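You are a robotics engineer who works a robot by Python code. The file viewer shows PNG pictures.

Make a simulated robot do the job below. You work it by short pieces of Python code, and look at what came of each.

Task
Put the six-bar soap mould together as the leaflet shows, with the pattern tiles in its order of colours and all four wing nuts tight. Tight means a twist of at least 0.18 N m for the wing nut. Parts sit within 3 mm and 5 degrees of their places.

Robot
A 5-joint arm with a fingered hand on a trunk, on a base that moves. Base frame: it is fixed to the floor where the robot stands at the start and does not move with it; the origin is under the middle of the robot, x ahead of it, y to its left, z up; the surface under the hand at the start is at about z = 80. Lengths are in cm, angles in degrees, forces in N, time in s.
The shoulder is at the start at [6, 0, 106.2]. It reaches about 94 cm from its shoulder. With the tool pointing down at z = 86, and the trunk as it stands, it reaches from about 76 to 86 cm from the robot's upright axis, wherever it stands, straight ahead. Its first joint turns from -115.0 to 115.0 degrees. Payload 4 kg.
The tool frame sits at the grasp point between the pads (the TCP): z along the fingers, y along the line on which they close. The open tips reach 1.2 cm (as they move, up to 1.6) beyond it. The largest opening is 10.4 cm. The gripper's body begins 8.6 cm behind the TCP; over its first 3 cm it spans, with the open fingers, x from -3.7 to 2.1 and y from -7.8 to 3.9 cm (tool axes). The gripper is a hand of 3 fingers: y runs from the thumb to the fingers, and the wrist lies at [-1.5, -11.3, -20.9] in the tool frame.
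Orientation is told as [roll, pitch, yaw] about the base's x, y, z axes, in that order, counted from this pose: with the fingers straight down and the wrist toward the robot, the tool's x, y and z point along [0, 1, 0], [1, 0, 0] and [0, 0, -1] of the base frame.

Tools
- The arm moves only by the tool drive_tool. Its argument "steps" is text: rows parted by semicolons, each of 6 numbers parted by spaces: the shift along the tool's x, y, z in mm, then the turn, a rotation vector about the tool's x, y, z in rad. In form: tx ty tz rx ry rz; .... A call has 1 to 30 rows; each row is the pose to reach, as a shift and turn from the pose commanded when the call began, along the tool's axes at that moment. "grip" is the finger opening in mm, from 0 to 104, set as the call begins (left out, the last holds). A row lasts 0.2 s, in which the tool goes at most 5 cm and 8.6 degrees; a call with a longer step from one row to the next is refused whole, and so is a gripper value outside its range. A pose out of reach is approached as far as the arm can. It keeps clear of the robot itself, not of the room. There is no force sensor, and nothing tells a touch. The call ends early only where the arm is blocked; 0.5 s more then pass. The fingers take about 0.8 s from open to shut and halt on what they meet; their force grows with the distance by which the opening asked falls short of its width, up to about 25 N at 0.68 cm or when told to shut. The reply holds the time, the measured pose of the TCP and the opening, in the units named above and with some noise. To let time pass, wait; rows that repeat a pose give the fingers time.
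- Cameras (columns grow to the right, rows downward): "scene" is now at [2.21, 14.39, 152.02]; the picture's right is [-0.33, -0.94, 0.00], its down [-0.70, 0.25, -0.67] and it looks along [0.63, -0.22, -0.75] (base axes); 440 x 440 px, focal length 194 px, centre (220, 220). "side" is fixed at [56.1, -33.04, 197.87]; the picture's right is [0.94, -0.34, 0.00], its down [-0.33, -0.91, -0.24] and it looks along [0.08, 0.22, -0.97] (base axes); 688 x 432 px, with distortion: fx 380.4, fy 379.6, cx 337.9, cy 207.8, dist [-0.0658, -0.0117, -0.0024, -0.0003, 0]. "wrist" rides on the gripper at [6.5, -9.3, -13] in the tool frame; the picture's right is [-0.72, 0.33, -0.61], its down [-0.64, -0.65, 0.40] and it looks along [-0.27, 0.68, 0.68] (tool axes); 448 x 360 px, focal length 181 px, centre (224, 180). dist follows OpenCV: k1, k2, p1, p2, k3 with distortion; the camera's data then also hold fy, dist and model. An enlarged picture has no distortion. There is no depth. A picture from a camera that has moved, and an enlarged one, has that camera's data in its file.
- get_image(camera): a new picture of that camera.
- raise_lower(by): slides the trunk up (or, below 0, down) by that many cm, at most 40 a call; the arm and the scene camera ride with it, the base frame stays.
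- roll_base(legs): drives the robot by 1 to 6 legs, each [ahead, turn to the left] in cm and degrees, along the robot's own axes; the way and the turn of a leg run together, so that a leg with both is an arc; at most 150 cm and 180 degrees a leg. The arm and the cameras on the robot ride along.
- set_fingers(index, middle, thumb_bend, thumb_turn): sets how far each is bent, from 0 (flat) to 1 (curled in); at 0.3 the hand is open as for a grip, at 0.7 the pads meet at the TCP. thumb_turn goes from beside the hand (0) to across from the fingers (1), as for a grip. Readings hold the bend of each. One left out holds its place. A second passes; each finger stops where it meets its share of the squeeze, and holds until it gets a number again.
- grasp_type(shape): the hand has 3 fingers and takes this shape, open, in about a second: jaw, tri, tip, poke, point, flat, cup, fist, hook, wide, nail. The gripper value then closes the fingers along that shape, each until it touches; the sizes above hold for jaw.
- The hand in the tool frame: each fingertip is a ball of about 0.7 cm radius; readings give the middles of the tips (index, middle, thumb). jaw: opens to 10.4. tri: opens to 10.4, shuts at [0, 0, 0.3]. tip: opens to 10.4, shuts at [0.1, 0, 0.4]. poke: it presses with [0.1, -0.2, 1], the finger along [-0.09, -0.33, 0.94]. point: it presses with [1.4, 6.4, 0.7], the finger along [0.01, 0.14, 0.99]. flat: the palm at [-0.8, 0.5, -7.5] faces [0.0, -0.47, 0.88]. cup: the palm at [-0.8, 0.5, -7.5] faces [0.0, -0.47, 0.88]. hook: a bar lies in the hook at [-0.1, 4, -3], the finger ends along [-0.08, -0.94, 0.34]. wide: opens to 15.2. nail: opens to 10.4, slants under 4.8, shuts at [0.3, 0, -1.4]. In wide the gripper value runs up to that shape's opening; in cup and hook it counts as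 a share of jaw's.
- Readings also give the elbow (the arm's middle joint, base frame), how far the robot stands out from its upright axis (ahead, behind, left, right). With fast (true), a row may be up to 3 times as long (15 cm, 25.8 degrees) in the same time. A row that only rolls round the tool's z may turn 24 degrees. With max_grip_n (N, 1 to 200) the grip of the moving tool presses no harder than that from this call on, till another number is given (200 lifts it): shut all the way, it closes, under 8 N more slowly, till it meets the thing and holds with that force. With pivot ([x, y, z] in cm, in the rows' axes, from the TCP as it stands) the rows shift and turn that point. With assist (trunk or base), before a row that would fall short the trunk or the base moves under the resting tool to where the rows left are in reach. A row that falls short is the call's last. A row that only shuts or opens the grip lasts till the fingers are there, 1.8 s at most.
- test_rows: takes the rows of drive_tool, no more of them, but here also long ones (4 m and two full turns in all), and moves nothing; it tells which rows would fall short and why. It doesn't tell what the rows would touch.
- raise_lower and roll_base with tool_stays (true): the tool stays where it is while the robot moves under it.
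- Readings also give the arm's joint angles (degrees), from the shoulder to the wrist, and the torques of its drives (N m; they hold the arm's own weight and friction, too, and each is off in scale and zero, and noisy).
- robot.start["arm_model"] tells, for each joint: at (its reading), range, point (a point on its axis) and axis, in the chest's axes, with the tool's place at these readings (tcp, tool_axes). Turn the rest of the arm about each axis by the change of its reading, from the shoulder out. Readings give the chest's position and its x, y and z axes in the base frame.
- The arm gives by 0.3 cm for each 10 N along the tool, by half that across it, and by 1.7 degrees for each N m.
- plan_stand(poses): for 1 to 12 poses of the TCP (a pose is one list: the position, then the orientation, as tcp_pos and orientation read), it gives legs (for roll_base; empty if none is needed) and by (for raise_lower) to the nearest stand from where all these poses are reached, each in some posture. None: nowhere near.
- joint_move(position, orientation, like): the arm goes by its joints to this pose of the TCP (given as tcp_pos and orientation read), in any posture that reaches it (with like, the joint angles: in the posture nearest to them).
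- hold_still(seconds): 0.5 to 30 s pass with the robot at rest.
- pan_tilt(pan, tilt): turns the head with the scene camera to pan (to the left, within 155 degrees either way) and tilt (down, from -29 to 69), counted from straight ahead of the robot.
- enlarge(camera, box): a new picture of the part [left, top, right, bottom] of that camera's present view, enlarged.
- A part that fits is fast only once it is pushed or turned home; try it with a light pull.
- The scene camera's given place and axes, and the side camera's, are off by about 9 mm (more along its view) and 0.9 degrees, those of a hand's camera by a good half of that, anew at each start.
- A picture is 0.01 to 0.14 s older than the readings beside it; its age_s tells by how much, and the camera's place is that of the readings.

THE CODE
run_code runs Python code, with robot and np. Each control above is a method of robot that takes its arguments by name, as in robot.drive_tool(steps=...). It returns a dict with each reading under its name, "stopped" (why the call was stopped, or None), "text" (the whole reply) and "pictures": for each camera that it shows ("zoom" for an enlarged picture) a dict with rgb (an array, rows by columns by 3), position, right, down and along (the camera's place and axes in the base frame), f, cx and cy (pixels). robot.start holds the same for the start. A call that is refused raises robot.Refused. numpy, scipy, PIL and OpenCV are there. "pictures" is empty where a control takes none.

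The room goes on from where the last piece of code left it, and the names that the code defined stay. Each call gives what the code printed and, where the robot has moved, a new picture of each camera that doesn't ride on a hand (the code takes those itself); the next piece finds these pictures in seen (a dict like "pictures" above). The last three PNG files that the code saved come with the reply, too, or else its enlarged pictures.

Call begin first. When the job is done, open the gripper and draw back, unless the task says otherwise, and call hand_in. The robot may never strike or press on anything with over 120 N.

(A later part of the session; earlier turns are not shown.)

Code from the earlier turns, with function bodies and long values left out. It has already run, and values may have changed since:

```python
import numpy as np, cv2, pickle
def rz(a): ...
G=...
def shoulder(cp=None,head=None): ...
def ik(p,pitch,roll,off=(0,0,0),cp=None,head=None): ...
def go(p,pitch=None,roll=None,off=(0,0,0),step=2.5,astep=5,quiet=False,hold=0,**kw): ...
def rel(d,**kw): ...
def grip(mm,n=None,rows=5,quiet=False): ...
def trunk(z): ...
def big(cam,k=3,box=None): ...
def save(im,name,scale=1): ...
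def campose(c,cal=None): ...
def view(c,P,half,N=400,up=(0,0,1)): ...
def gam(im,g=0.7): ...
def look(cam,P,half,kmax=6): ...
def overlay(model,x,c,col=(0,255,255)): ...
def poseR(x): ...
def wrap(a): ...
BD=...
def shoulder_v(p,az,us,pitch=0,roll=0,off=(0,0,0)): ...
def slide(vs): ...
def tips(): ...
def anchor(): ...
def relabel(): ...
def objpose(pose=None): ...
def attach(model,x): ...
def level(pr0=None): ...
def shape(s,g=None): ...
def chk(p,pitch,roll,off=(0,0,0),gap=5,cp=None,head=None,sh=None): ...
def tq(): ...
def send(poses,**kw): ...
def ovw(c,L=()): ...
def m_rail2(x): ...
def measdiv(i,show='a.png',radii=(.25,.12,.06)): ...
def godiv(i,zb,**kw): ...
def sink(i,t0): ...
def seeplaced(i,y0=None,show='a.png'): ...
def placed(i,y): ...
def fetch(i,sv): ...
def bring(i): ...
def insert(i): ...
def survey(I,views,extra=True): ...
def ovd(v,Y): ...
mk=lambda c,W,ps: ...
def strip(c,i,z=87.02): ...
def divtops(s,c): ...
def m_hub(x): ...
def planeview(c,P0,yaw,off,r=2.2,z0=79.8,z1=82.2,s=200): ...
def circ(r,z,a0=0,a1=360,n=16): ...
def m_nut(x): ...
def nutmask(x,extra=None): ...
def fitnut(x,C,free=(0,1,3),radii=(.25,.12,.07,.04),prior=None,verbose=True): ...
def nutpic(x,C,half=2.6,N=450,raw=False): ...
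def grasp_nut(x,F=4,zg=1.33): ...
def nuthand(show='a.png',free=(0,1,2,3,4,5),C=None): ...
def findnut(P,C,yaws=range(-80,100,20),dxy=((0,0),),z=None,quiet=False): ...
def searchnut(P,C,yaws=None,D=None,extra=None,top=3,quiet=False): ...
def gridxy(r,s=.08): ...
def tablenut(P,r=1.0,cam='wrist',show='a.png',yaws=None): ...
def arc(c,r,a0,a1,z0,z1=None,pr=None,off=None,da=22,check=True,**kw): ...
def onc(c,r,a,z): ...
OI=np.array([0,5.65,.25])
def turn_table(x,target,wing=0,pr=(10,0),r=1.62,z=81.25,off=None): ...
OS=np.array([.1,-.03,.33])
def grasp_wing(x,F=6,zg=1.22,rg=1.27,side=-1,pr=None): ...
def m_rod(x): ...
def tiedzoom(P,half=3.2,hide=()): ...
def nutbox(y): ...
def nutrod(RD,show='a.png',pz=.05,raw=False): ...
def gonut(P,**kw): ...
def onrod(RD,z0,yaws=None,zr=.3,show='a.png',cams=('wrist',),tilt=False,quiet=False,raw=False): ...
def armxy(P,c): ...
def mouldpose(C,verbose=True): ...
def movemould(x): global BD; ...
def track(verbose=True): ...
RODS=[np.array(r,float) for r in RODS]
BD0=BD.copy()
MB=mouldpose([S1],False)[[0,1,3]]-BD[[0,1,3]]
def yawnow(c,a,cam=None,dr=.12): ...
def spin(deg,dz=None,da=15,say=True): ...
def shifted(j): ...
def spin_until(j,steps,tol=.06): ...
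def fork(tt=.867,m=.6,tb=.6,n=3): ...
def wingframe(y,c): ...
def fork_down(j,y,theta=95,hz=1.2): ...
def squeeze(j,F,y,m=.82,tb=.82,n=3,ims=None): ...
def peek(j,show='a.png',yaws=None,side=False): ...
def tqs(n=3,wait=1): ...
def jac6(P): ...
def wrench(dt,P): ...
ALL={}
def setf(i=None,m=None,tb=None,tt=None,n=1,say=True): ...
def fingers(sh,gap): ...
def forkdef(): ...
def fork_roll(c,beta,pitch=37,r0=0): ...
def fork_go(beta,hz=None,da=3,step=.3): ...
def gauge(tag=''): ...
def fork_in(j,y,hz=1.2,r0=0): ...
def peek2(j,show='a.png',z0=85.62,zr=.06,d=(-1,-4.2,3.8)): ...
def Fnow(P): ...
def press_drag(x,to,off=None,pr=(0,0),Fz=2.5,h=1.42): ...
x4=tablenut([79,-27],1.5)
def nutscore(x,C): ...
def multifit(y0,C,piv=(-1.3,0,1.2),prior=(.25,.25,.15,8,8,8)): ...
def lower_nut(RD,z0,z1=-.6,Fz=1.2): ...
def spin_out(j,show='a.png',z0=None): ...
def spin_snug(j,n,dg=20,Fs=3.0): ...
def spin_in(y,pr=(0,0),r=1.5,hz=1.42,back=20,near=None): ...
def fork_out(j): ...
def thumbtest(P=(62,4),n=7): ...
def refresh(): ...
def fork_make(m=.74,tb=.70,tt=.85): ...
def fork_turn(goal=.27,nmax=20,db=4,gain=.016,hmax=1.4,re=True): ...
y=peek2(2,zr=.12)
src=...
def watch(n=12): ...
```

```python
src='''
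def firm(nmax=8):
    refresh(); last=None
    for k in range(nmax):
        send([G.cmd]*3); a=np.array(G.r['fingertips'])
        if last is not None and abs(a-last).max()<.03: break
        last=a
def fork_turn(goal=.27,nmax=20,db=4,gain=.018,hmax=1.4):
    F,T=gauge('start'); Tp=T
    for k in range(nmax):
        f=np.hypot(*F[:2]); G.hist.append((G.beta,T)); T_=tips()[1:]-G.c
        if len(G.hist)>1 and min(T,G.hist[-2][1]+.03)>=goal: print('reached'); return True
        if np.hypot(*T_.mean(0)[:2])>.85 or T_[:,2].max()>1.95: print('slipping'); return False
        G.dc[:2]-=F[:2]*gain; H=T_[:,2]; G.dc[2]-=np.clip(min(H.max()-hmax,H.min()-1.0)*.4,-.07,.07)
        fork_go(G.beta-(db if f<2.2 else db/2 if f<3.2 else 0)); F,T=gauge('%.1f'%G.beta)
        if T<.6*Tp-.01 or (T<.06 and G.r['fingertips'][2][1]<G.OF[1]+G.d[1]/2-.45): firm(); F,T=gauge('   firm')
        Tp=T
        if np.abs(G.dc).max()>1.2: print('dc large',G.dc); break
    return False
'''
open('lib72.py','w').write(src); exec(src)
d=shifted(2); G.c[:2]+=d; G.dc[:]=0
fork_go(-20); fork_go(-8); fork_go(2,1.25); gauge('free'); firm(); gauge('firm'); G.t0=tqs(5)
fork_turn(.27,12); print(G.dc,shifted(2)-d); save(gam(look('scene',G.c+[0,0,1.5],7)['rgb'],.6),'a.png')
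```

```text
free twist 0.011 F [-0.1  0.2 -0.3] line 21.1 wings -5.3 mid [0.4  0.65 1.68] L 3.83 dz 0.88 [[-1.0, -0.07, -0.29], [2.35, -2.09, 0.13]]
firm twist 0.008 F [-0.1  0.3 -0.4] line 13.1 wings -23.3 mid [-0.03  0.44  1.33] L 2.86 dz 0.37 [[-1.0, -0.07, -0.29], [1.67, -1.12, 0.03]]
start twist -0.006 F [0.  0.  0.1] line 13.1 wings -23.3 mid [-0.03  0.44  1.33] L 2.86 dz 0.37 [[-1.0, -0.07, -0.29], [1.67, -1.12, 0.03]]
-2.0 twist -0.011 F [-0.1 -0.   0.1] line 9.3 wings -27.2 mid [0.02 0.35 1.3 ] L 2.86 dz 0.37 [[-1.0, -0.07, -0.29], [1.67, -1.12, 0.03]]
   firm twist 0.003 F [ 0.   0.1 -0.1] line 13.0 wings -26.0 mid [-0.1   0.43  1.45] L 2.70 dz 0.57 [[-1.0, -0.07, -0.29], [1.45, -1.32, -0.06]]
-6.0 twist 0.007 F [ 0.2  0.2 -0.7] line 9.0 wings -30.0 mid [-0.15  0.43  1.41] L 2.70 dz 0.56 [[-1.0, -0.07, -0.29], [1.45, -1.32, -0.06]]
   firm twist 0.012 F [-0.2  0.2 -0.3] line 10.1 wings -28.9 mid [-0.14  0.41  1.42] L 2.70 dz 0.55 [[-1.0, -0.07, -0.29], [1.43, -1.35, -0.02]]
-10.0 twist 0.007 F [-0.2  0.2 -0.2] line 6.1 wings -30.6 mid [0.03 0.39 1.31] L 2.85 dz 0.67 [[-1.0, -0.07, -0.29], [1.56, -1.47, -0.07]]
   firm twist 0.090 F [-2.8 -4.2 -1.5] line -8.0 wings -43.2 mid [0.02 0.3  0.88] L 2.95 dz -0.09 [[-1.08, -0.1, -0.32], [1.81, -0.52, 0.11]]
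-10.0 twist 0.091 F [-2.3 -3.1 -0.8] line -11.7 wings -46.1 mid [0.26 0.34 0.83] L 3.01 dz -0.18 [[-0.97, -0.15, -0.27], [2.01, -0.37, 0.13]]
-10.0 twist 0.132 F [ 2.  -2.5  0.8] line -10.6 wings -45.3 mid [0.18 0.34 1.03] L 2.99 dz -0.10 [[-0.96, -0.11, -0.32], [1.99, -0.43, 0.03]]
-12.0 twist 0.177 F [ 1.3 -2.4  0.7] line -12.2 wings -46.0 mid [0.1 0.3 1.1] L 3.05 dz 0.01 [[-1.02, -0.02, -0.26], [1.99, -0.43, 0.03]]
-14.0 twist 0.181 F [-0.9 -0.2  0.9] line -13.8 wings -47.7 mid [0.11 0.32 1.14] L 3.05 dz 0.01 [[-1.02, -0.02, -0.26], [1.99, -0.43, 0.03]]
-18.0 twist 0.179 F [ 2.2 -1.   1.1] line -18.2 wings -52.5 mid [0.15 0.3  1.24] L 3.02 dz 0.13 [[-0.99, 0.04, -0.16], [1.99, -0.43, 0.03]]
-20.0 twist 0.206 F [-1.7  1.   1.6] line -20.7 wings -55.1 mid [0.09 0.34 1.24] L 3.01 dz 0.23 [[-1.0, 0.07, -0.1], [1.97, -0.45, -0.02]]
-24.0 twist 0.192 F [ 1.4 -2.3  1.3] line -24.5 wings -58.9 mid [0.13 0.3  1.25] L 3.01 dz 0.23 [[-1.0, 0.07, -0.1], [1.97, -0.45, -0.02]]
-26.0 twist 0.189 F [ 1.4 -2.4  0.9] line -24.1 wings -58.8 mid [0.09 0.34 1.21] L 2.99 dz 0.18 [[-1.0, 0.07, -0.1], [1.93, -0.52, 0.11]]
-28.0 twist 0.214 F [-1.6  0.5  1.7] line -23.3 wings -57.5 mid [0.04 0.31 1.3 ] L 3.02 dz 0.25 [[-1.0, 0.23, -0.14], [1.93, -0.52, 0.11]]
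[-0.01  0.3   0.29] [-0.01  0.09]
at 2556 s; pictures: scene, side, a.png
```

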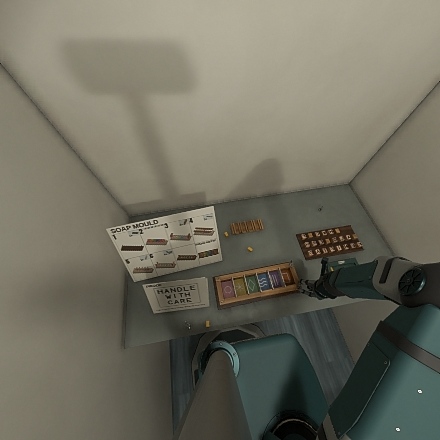

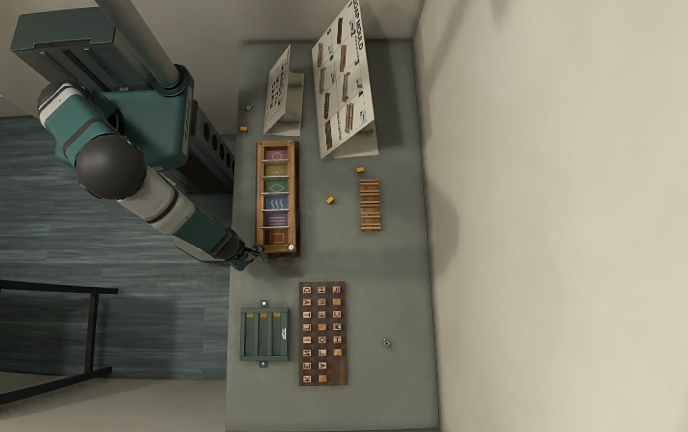

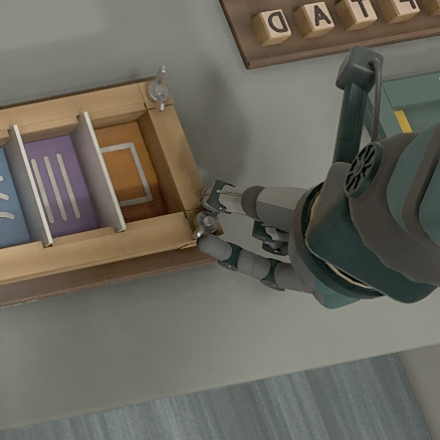

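```python
fork_turn(.26,10,gain=.009); print(G.dc,shifted(2)-d,np.round(G.q,1)); save(gam(look('scene',G.c+[0,0,1.5],7)['rgb'],.6),'a.png')
```

```text
start twist 0.212 F [-1.9  0.7  1.7] line -23.3 wings -57.5 mid [0.04 0.31 1.3 ] L 3.02 dz 0.25 [[-1.0, 0.23, -0.14], [1.93, -0.52, 0.11]]
-32.0 twist 0.210 F [ 1.3 -0.3  1.1] line -24.5 wings -57.4 mid [0.15 0.36 1.36] L 3.13 dz 0.38 [[-1.0, 0.23, -0.14], [1.99, -0.74, 0.1]]
-36.0 twist 0.212 F [ 0.9 -0.1 -1.8] line -28.2 wings -61.1 mid [0.12 0.38 1.22] L 3.13 dz 0.38 [[-1.0, 0.23, -0.14], [1.99, -0.74, 0.1]]
-40.0 twist 0.232 F [1.4 0.7 2.1] line -36.8 wings -68.6 mid [0.05 0.42 1.3 ] L 3.23 dz 0.01 [[-1.17, 0.0, -0.29], [1.98, -0.58, 0.12]]
-44.0 twist 0.247 F [ 1.9 -0.   1.7] line -41.5 wings -72.3 mid [0.07 0.27 1.31] L 3.31 dz 0.01 [[-1.17, 0.0, -0.29], [2.07, -0.56, 0.12]]
-48.0 twist 0.273 F [ 1.8 -0.1  0.7] line -44.5 wings -77.2 mid [0.11 0.44 1.26] L 3.15 dz 0.28 [[-1.11, 0.06, -0.12], [1.96, -0.68, 0.07]]
reached
[-0.04  0.29  0.28] [-0.11  0.11] [-49.4  54.3 117.    8.9 106.9]
at 2568 s; pictures: scene, side, a.png
```

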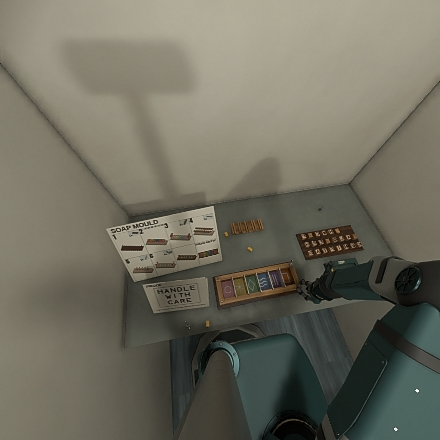

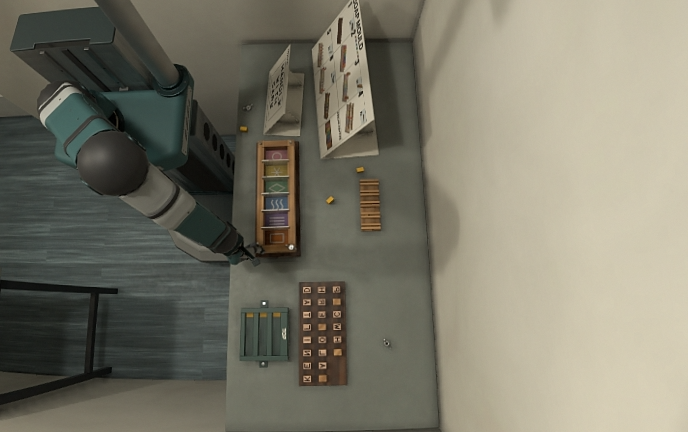

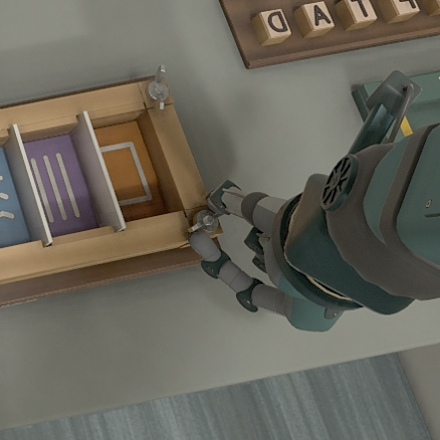

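```python
src='''
def fork_out(j):
    tL=tqs(5); T_=tips()[1:]-G.c; d=T_[1]-T_[0]; b=G.beta+wrap(np.degrees(np.arctan2(d[1],d[0]))-G.beta)+11; b0=G.beta; dc=G.dc.copy(); d1=np.r_[T_.mean(0)[:2],dc[2]]; n=4
    for k in range(1,n+1): G.dc=dc+(d1-dc)*k/n; fork_go(b0+(b-b0)*k/n)
    gauge('free'); F,T,M=wrench(tL-tqs(5),G.c+[0,0,1.3]); print('last twist against a fresh zero: %.3f'%T,np.round(F,1))
    rel([0,0,3],step=.7,quiet=True); F,T,M=wrench(tL-tqs(5),G.c+[0,0,4.3]); print('against a zero in the air: %.3f'%T,np.round(F,1)); rel([0,0,4],quiet=True); G.minclear=.3
def track(verbose=True):
    s=big('side',6,(235,135,310,275)); b0=BD.copy()
    for k in range(3):
        x=mouldpose([s],False); x[[0,1,3]]-=MB; st=np.abs(x[:2]-BD[:2]).max(); movemould(x)
        if st<.1: break
    if verbose: print('mould step',np.round((x-b0[:6])[[0,1,3]],2),'total',np.round(x[[0,1,3]]-BD0[[0,1,3]],2))
    return s
'''
open('lib73.py','w').write(src); exec(src)
fork_out(2); go(RODS[2]+[0,0,8],0,0,quiet=True,astep=7); shape('tip',100); y=peek2(2,zr=.12)
```

```text
free twist 0.166 F [ 0.   2.5 -2.2] line -40.0 wings -73.5 mid [0.14 0.38 1.42] L 3.08 dz 0.02 [[-1.08, -0.09, -0.2], [1.99, -0.25, -0.12]]
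last twist against a fresh zero: 0.100 [ 1.5 -2.4  3.3]
against a zero in the air: 0.265 [1.  0.2 4. ]
mould step [0.33 0.3  0.89] total [ 0.03  0.61 -0.98]
 tie wrist [-0.1   0.02 -0.02  0.1 ]
search: score 2.19, best other yaw 1.35
nut: foot over wall 0.07 yaw -73.4 off [-0.03  0.03] tilt  2587.8
at 2590 s; pictures: scene, side, a.png
```

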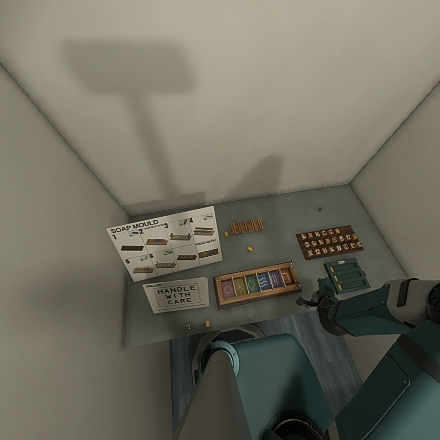

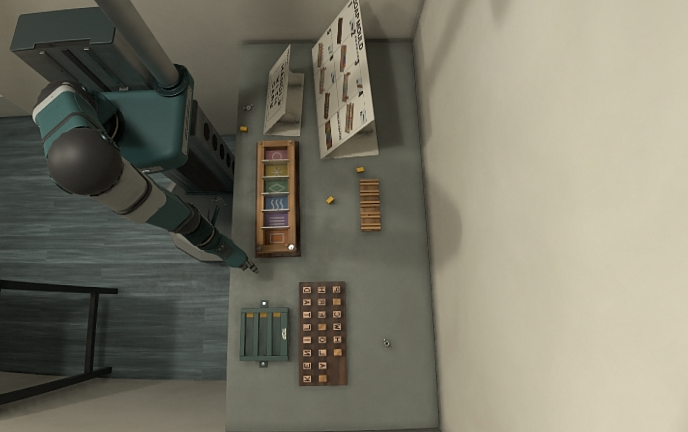

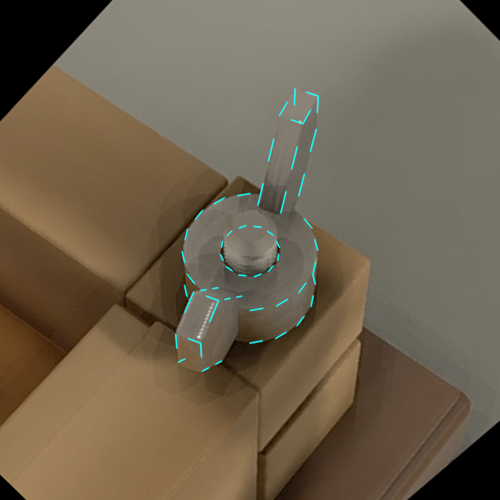

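```python
src='''
def fork_out(j):
    tL=tqs(5); T_=tips()[1:]-G.c; b0=G.beta; dc=G.dc.copy(); d1=np.r_[T_.mean(0)[:2],dc[2]]
    for k in range(1,11):
        G.dc=dc+(d1-dc)*min(1,k/5); fork_go(b0+5*k)
        if k>=3:
            F,T,M=wrench(tqs()-G.t0,G.c+[0,0,1.3])
            if T<.04: break
    fork_go(G.beta+4); gauge('free %.0f'%G.beta)
    rel([0,0,3],step=.7,quiet=True); fork_go(b0,G.hz+3); F,T,M=wrench(tL-tqs(5),G.c+[0,0,4.3]); print('last twist against a zero in the air: %.3f'%T,np.round(F,1)); rel([0,0,4],quiet=True); G.minclear=.3
'''
open('lib74.py','w').write(src); exec(src)
go([52,-4,96],0,0,quiet=True); go([66,16,104],0,0,quiet=True); slide(-19); anchor(); go([68,-27,104],0,0,quiet=True); trunk(116); anchor()
go([79,-29,86],0,0,OI,quiet=True); x4=tablenut(x4[:2],1.0); az=ik(x4[:3]+[0,-1.3,1.2],0,0,OS)[3]; print(az)
turn_table(x4,az-90-12,0); go(x4[:3]+[0,-2,6],0,0,OI,quiet=True); x4=tablenut(x4[:2],1.8)
```

```text
base [  8.32 -12.7  127.9 ] head -90.1 shoulder [  8.3 -18.7 127.9]
search: score 3.10, best other yaw 1.60
fit [ 79.11 -26.98  80.   -56.16   0.     0.  ] n 263 med 0.010
-8.987171038029677
search: score 3.23, best other yaw 1.81
fit [ 78.53 -27.41  80.   -92.38   0.     0.  ] n 265 med 0.005
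at 2615 s; pictures: scene, side, a.png
```

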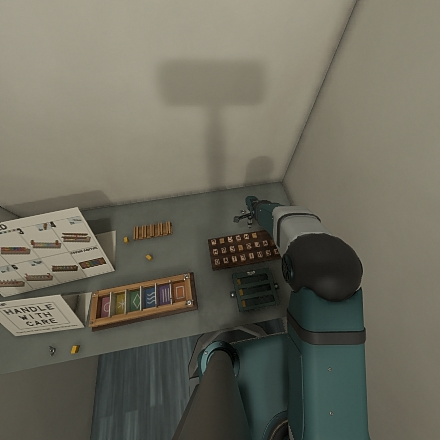

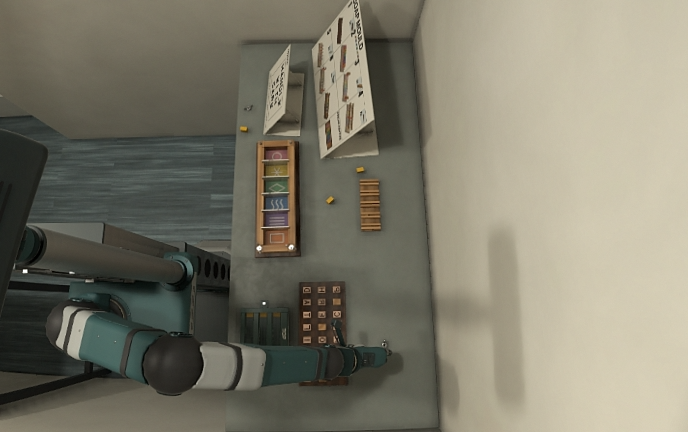

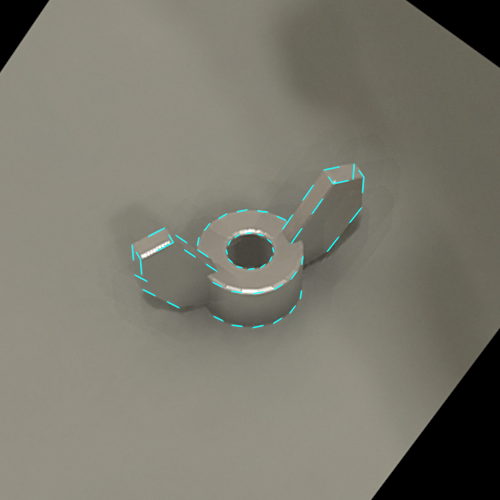

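```python
src='''
def nuthand(show='a.png'):
    y0=objpose(); C=[look('wrist',y0[:3]+[0,0,.8],3.5)]; y=multifit(y0,C); attach(m_nut,y); G.C=C
    print('inhand',np.round(G.obj[0],2),'level',np.round(level(),1),'gap',G.r['finger_gap'],G.r['time_s']); save(nutpic(y,C,3.0,550,raw=True),show); return y
'''
open('lib75.py','w').write(src); exec(src)
x4[3]+=180; P=x4[:3]+rz(x4[3])@np.array([-1.27,0,1.22]); go(P+[0,-2,5],0,0,OS,quiet=True); grip(18,quiet=True); xx=tablenut(x4[:2],.5,yaws=np.arange(70,105,3.)); x4=xx
grasp_wing(x4,pr=(0,0)); rel([0,0,.8],step=.4,quiet=True); rel([0,0,2.2],step=.8,quiet=True); y=nuthand()
```

```text
search: score 3.52, best other yaw 0.00
fit [ 78.52 -27.38  80.    87.67   0.     0.  ] n 263 med 0.004
psi 6.6 tips [[-1.65, -1.51, 1.12], [-1.21, 1.77, 1.24]]
grip 0.01 [0.69, 0.97, 0.69, 1.0] [[0.22, 0.47, 0.43], [-0.94, -0.29, -5.38], [-0.02, -0.89, 0.29]]
tips [[-1.23, -0.4, 1.03], [-1.3, 0.98, 1.17]]
1.96 [ 78.18 -27.44  82.95  89.31   1.68   7.75] pinch moved [-0.16  0.01  0.02]
1.89 [ 78.22 -27.48  82.89  89.07   2.23   7.89] pinch moved [-0.12 -0.02 -0.04]
1.86 [ 78.18 -27.44  82.94  89.38   1.76   7.93] pinch moved [-0.15 -0.    0.  ]
1.84 [ 78.24 -27.5   82.85  88.89   2.58   7.81] pinch moved [-0.11 -0.04 -0.06]
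1.74 [ 78.31 -27.48  82.84  88.67   2.01   5.12] pinch moved [-0.1  -0.04 -0.09]
inhand [ 1.31 -0.43  1.48] level [-7.5  4.1 95.5] gap 0.01 2627.9
at 2628 s; pictures: scene, side, a.png
```

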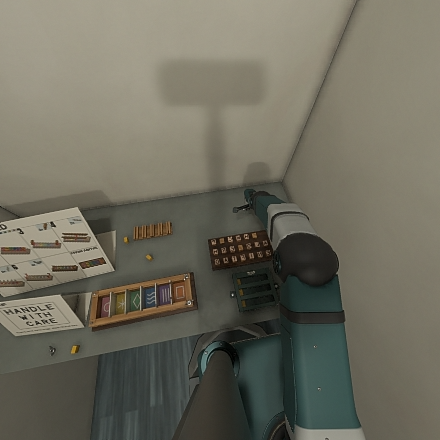

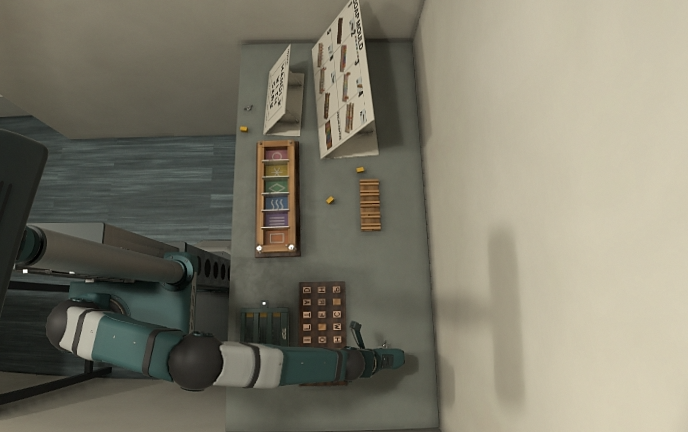

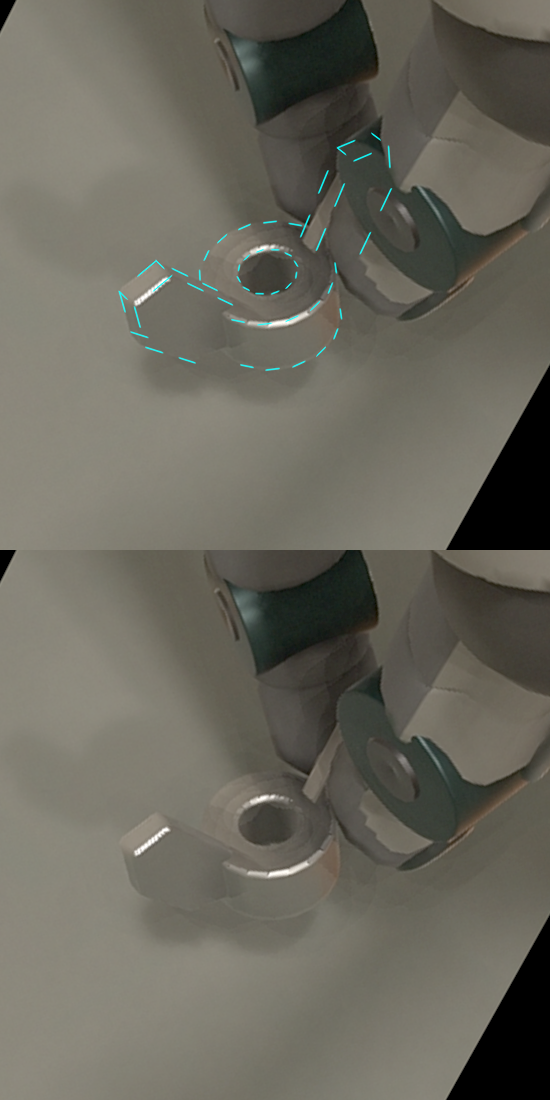

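```python
rel([0,0,3],quiet=True); trunk(128); anchor(); gonut([54,-20,98]); slide(19); anchor(); RD=RODS[1]; print(RD); chk(RD+[0,0,0],*level()[:2],G.obj[0],.5)
track(); gonut(RD+[0,-3,7]); gonut(RD+[0,0,3]); relabel(); gonut(RD+[0,0,1],step=.7); y=nutrod(RD,raw=True)
```

```text
base [  8.19  25.11 128.07] head -90.0 shoulder [  8.19  19.11 128.07]
[50.92 35.02 86.94]
q [-106.4   57.5  127.   -49.     4.1] ok az 16.5 {'proof': 5.3, 'mould': 1.0, 'divs': 3.8}
mould step [-0.    0.01  0.02] total [ 0.03  0.62 -0.96]
 tie wrist [ 0.08 -0.08 -0.12  0.2 ]
nut-rod [-0.06 -0.04  0.79] yaw 110 tilt u,v [1.3 3.1] inhand [ 1.18 -0.52  1.61] 2640.4
at 2640 s; pictures: scene, side, a.png
```

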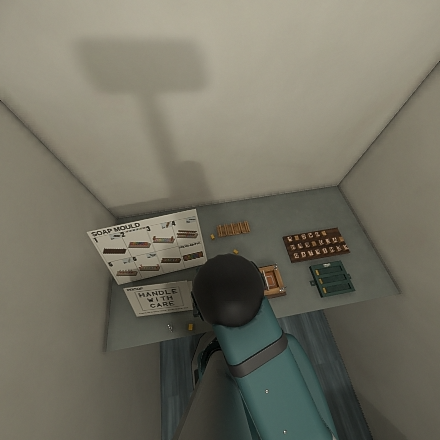

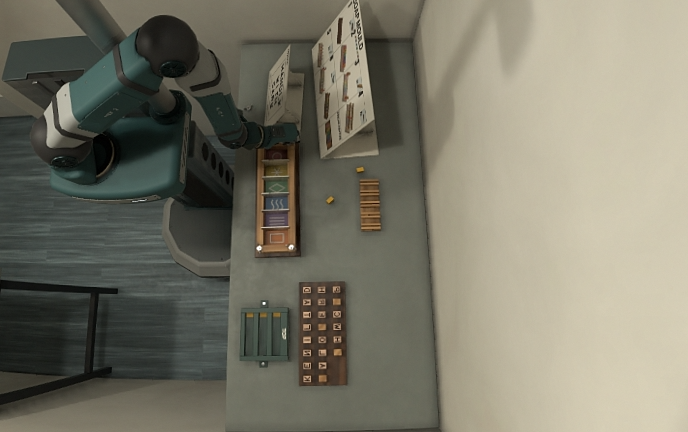

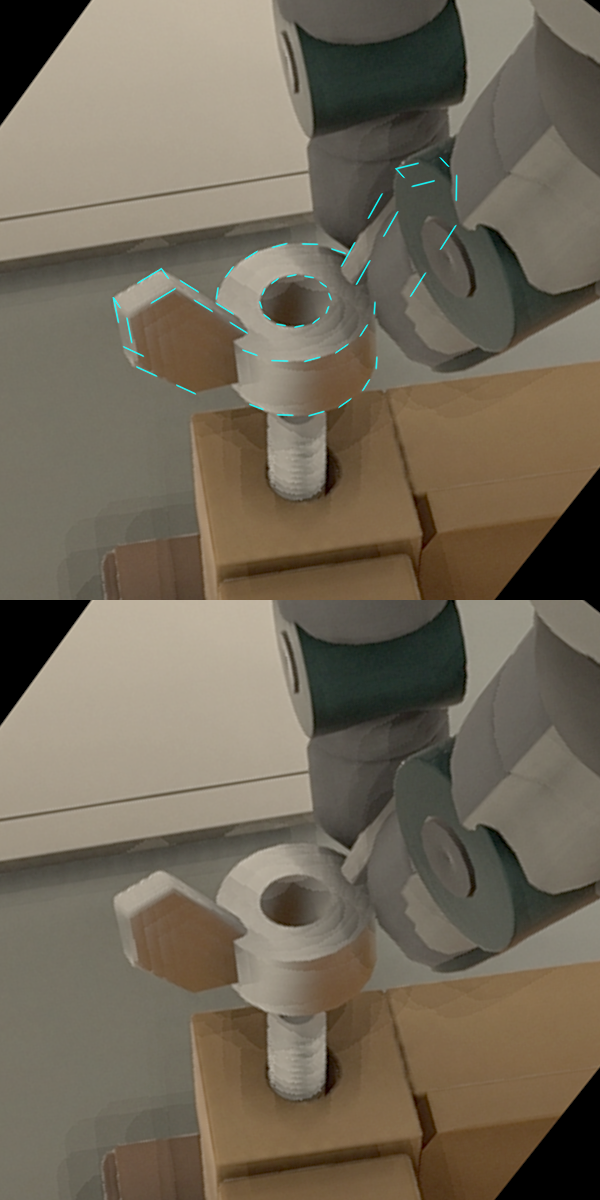

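```python
G.minclear=-.15
relabel(); gonut(RD+[0,0,.35],step=.3); y=nutrod(RD,show='b.png'); 
if np.hypot(*(y[:2]-RD[:2]))<.15: lower_nut(RD,.4,z1=-.55); y=nutrod(RD,raw=True,pz=.15)
```

```text
tie wrist [-0.01 -0.1  -0.13  0.32]
nut-rod [-0.05 -0.05  0.39] yaw 107 tilt u,v [0.1 0.2] inhand [ 1.18 -0.64  1.61] 2641.2
0.30 [-0.01  0.02  0.26] [ 0.2  0.2 -0.2]
0.20 [ 0.03 -0.01  0.17] [ 0.   0.1 -0. ]
0.10 [ 0.01 -0.03  0.07] [-0.2 -0.1  0.4]
0.00 [0.08 0.01 0.05] [-0.   0.1  0. ]
-0.10 [-0.03  0.02 -0.08] [-0.6 -0.1  0.4]
-0.20 [-0.1   0.02 -0.22] [ 0.2  0.6 -1.1]
-0.30 [ 0.   -0.03 -0.25] [ 0.3  0.7 -1.1]
-0.40 [ 0.08 -0.05 -0.36] [-0.   0.4 -0.8]
-0.50 [ 0.04 -0.03 -0.44] [-0.3  0.4 -0.6]
-0.60 [-0.01 -0.01 -0.55] [-0.3  0.5 -0.8]
 tie wrist [ 0.04 -0.06 -0.13  0.03]
nut-rod [ 0.3  -0.09 -1.  ] yaw 116 tilt u,v [6.6 6.3] inhand [ 1.   -0.41  2.09] 2656.4
at 2656 s; pictures: scene, side, b.png, a.png
```

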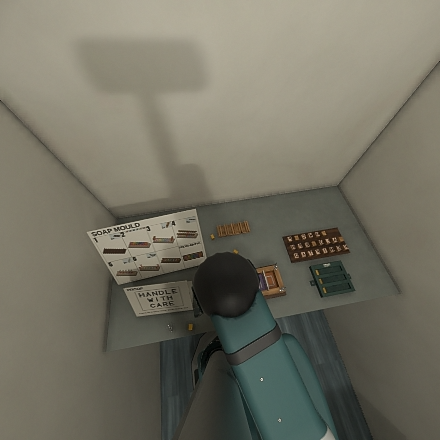

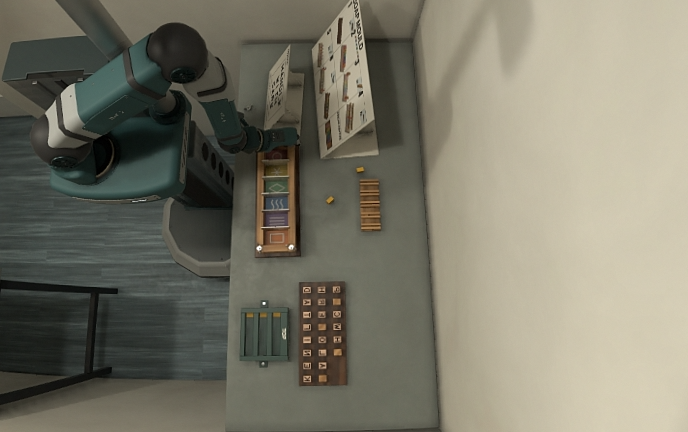

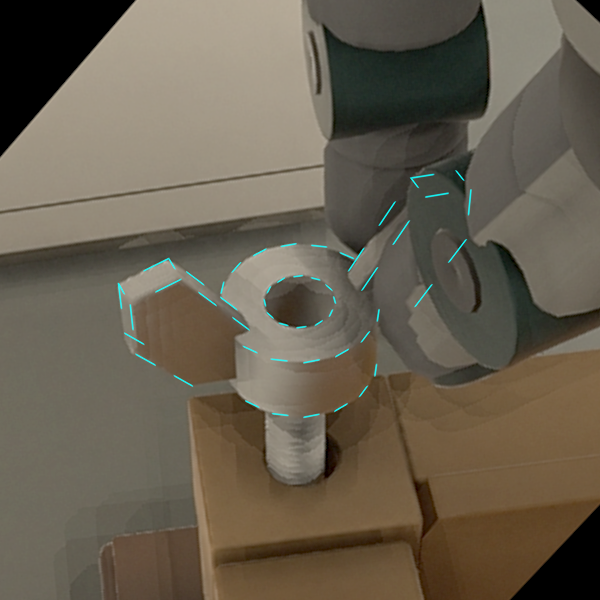

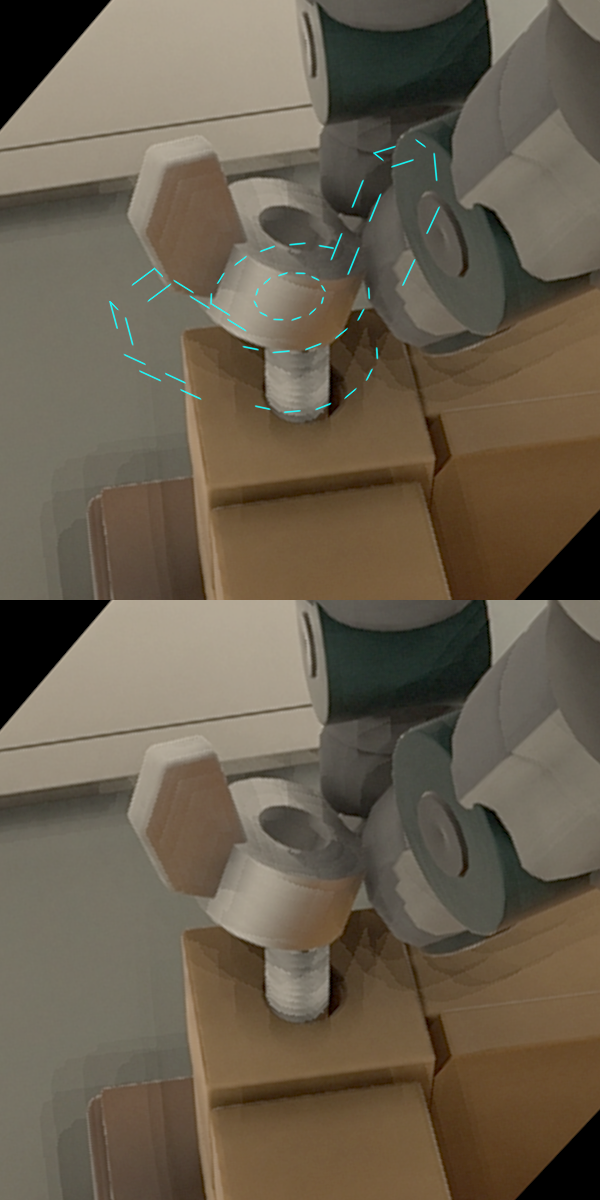

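```python
wz=G.C[0]; y0=np.r_[RD+[0,0,-.55],107,0,0]; piv=np.array([-1.3,0,1.2]); g=y0[:3]+poseR(y0)@piv; best=[]
for dp in(-15,-22,-30,-37):
    x=y0.copy(); x[4]=dp; x[:3]=g-poseR(x)@piv; 
    import io,contextlib
    with contextlib.redirect_stdout(io.StringIO()): x=multifit(x,[wz])
    best.append((nutscore(x,[wz]),x)); print(dp,round(best[-1][0],2),np.round(x-np.r_[RD,0,0,0],2),'pinch',np.round(x[:3]+poseR(x)@piv-g,2))
y=max(best,key=lambda b:b[0])[1]; print('rod tip in nut frame',np.round(poseR(y).T@(RD-y[:3]),2))
def m_rod(x): return circ(.3,0)+circ(.3,-1.32)+[(np.array([0,0,0.]),np.array([0,0,-1.32]))],[],np.eye(3),x[:3]
v=view(wz,y[:3]+[0,0,.5],2.6,700,up=(0,0,1)); v2=overlay(m_rod,np.r_[RD,0,0,0],overlay(m_nut,y,v)); save(gam(v2['rgb'],.6),'a.png'); print(G.r['fingertips'])
```

```text
-15 1.6 [ -0.2    0.27   0.42 103.54 -21.13   5.71] pinch [-0.08 -0.06  0.42]
-22 2.13 [  0.12   0.23   0.11 110.63 -21.2    1.67] pinch [ 0.35 -0.06  0.1 ]
-30 2.13 [  0.12   0.23   0.11 110.63 -21.2    1.67] pinch [ 0.35 -0.06  0.1 ]
-37 2.15 [  0.17   0.22   0.06 109.53 -21.13   1.32] pinch [ 0.37 -0.08  0.06]
rod tip in nut frame [-0.16  0.23 -0.01]
[[0.25, 0.29, 0.45], [-0.83, -0.19, -5.84], [-0.01, -0.75, 0.2]]
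at 2656 s; pictures: a.png
```

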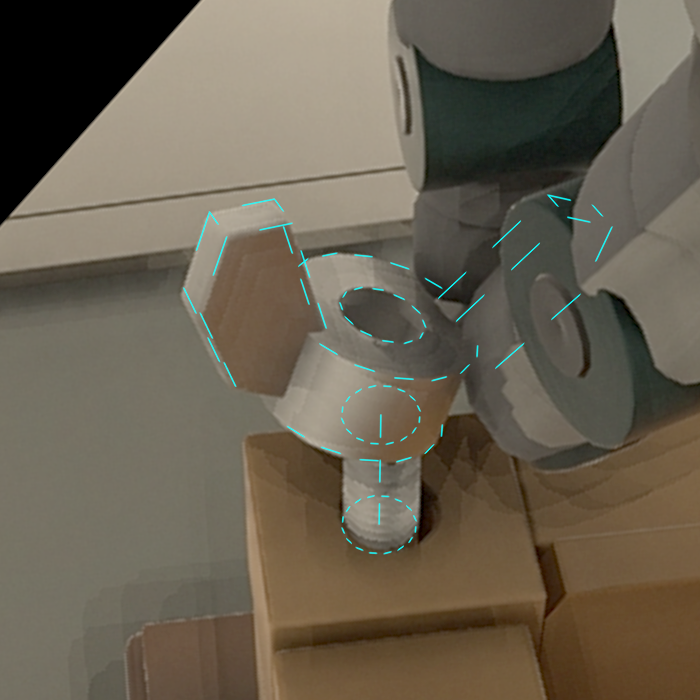

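```python
attach(m_nut,y); rel([0,0,1],step=.3,quiet=True); rel([0,0,5],quiet=True); G.minclear=.3
go([58,6,93],0,0,OS,quiet=True); go([58,6,83.5],0,0,OS,quiet=True); relabel(); y=nuthand('b.png')
low=(np.array([p for e in circ(.76,0) for p in e])@poseR(y).T+y[:3])[:,2].min(); print('lowest',low,'tips',tips()[[0,2],2])
rel([0,0,80.5-low],step=.6,quiet=True); G.t0=tqs()
for k in range(5):
    rel([0,0,-.1],quiet=True); F=Fnow(y[:3]); print(np.round(F,1),np.round(tips()[[0,2],2],2))
    if F[2]<-.7: break
grip(16,6,rows=7); rel([0,0,3],step=.6,quiet=True); go([58,5,85.5],0,0,OS,quiet=True); x=tablenut(objpose()[:2]*0+[58.3,7.3],1.5)
```

```text
2.00 [58.31  7.28 82.57 89.03 -9.19  6.46] pinch moved [0.26 0.11 0.09]
1.99 [58.31  7.27 82.57 88.98 -9.19  6.44] pinch moved [0.26 0.11 0.09]
1.83 [58.21  7.37 82.71 71.18 -7.39 12.83] pinch moved [-0.17  0.23  0.26]
1.82 [58.22  7.36 82.7  71.04 -7.43 12.79] pinch moved [-0.16  0.23  0.25]
1.81 [58.21  7.37 82.71 71.1  -7.46 12.82] pinch moved [-0.17  0.23  0.25]
inhand [ 1.44 -0.24  1.19] level [ -9.1  -9.8 113.4] gap 0.01 2663.2
lowest 82.42444878146861 tips [83.31 83.58]
[0.1 0.1 0. ] [81.18 81.46]
[ 0.1  0.1 -0. ] [81.24 81.52]
[0.1 0.2 0.1] [81.06 81.22]
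[-0.1 -0.   0.3] [80.95 81.11]
[-0.2  0.2  0.3] [80.95 81.17]
grip 1.43 [0.63, 0.93, 0.64, 1.0] [[-0.02, 1.51, 0.51], [-0.92, -0.35, -4.75], [0.01, -1.61, 0.29]]
search: score 3.39, best other yaw 1.85
fit [58.18  7.22 80.   83.2   0.    0.  ] n 269 med 0.005
at 2677 s; pictures: scene, side, b.png, a.png
```

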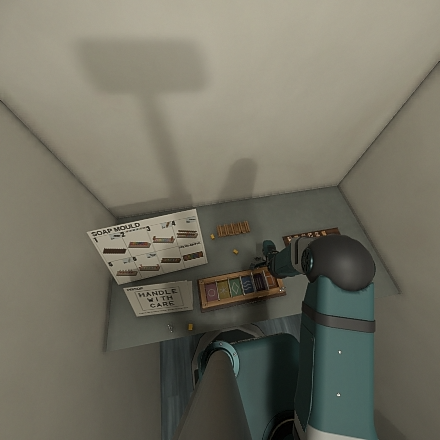

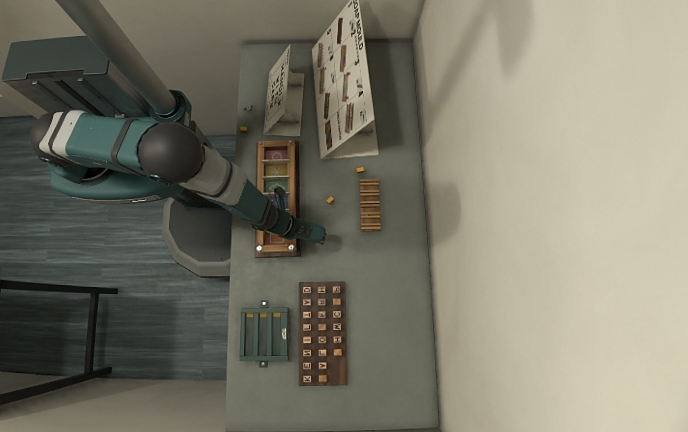

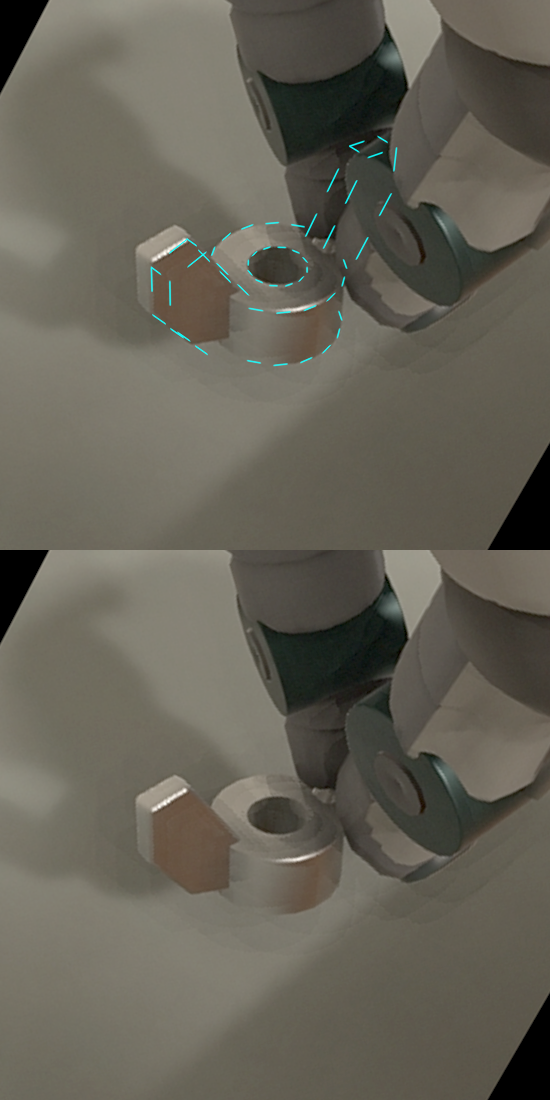

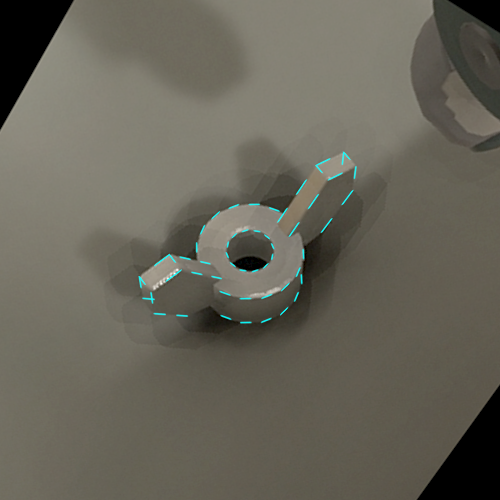

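```python
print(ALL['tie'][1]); 
P=x[:3]+rz(x[3])@np.array([-1.27,0,1.22]); go(P+[0,0,12],0,0,OS,quiet=True); slide(shoulder_v(P,x[3]-90-3,shoulder()[0],0,0,OS)); anchor()
for d in([0,-1.5,4],[0,0,2.2],[0,-.5,2.2]):
    go(P+d,0,0,OS,quiet=True); send([G.cmd]*2); wz=tiedzoom(x[:3]+[0,0,.8],hide=[nutbox(x)])
    a=fitnut(x,[wz],free=(0,1,3),radii=(.15,.08,.04),verbose=False); b=fitnut(a,[wz],free=(0,1,2,3),radii=(.08,.04,.04),verbose=False); c_=fitnut(a,[wz],free=(0,1,2,3,4,5),radii=(.08,.04,.04),verbose=False)
    print(np.round(a,2),np.round(b,2),np.round(c_,2))
```

```text
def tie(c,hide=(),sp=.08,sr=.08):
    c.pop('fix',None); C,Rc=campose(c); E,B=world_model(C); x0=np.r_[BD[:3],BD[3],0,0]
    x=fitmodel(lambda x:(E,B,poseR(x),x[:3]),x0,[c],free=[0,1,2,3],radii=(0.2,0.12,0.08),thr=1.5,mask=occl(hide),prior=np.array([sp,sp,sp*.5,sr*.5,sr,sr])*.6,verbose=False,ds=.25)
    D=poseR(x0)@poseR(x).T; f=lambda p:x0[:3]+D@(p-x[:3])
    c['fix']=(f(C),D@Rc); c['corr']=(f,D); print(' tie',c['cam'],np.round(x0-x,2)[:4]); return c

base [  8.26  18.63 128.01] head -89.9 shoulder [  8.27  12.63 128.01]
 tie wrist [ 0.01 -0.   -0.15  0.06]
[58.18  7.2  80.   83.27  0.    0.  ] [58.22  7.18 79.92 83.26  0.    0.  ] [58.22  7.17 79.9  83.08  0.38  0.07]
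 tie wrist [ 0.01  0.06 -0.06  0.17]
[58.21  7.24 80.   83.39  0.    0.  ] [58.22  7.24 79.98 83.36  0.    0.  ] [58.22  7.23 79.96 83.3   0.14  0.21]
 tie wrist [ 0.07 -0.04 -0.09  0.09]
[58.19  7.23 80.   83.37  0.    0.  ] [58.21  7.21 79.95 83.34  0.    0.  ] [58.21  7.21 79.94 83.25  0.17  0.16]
at 2684 s; pictures: scene, side, 5328_zoom.png, 5329_zoom.png, 5330_zoom.png
```

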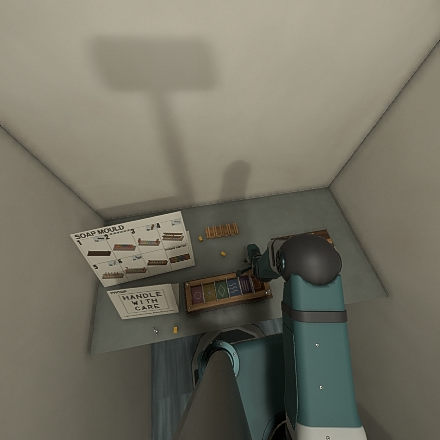

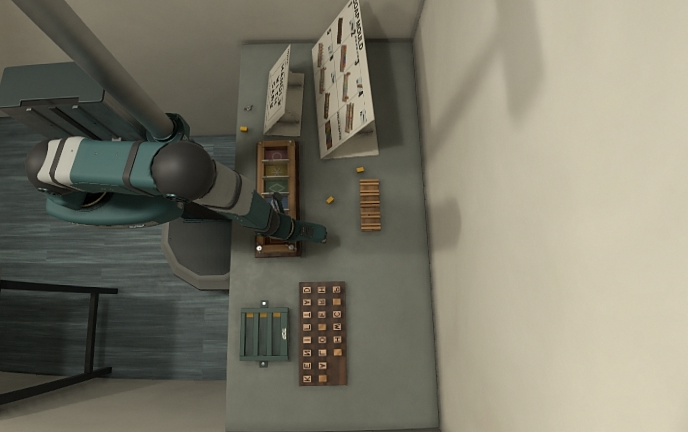

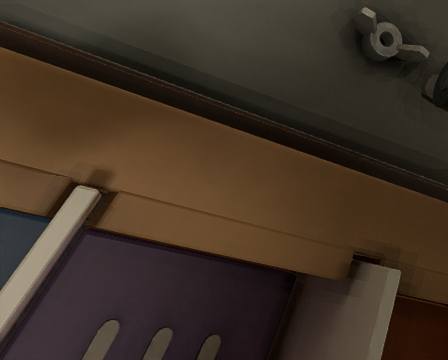

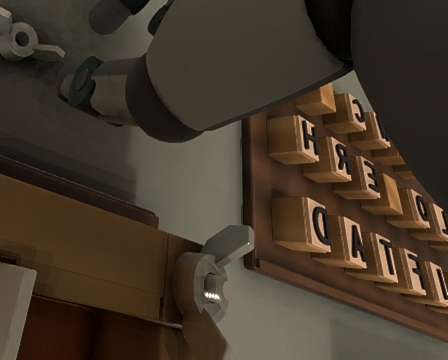

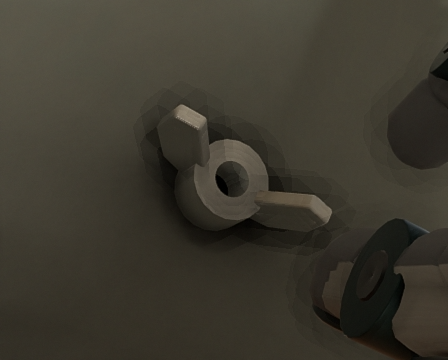

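```python
x=a.copy(); x[:2]=armxy(x[:3],wz)[:2]; grasp_wing(x,F=9,pr=(0,0)); send([G.cmd]*3)
wz=tiedzoom(x[:3]+[0,0,.8],hide=[nutbox(x)]); y=multifit(x,[wz],prior=(.25,.25,.05,8,8,8))
def incam(y,c): C,Rc=campose(c); return Rc.T@(y[:3]-C),Rc.T@poseR(y)
print('on table',np.round(y,2),np.linalg.norm(incam(y,wz)[0])); save(nutpic(y,[wz],3,500),'b.png'); attach(m_nut,y)
rel([0,0,.8],step=.4,quiet=True); rel([0,0,2.2],step=.8,quiet=True); y=nuthand(); print(np.linalg.norm(incam(y,G.C[0])[0]))
```

```text
psi 2.6 tips [[-1.44, -1.65, 1.1], [-1.25, 1.46, 1.32]]
grip 0.01 [0.69, 0.97, 0.7, 1.0] [[0.15, 0.6, 0.39], [-0.94, -0.46, -5.42], [-0.01, -0.68, 0.31]]
tips [[-1.22, -0.76, 1.21], [-1.31, 0.53, 1.3]]
 tie wrist [ 0.04 -0.01 -0.12  0.13]
2.49 [58.04  7.35 80.15 87.62 -2.23  3.91] pinch moved [0.12 0.04 0.09]
2.47 [58.07  7.33 80.1  87.45 -2.2   3.89] pinch moved [0.14 0.02 0.05]
2.47 [58.04  7.35 80.14 87.57 -2.23  3.86] pinch moved [0.12 0.04 0.09]
2.47 [58.04  7.35 80.14 87.53 -2.23  3.83] pinch moved [0.12 0.04 0.08]
2.45 [58.07  7.33 80.1  87.44 -2.21  3.88] pinch moved [0.14 0.02 0.04]
on table [58.04  7.35 80.15 87.62 -2.23  3.91] 16.289375358984355
2.46 [58.09  7.18 82.91 86.   -0.66  4.19] pinch moved [ 0.03 -0.05 -0.06]
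2.45 [58.1   7.17 82.91 86.   -0.7   4.2 ] pinch moved [ 0.04 -0.05 -0.07]
2.45 [58.09  7.17 82.91 85.96 -0.67  4.14] pinch moved [ 0.03 -0.05 -0.06]
2.45 [58.1   7.17 82.91 85.96 -0.67  4.15] pinch moved [ 0.04 -0.05 -0.07]
2.45 [58.1   7.17 82.9  85.96 -0.69  4.18] pinch moved [ 0.04 -0.05 -0.07]
inhand [ 1.34 -0.21  1.54] level [-4.1 -0.3 96. ] gap 0.01 2692.3
16.538583188494652
at 2692 s; pictures: scene, side, b.png, a.png
```

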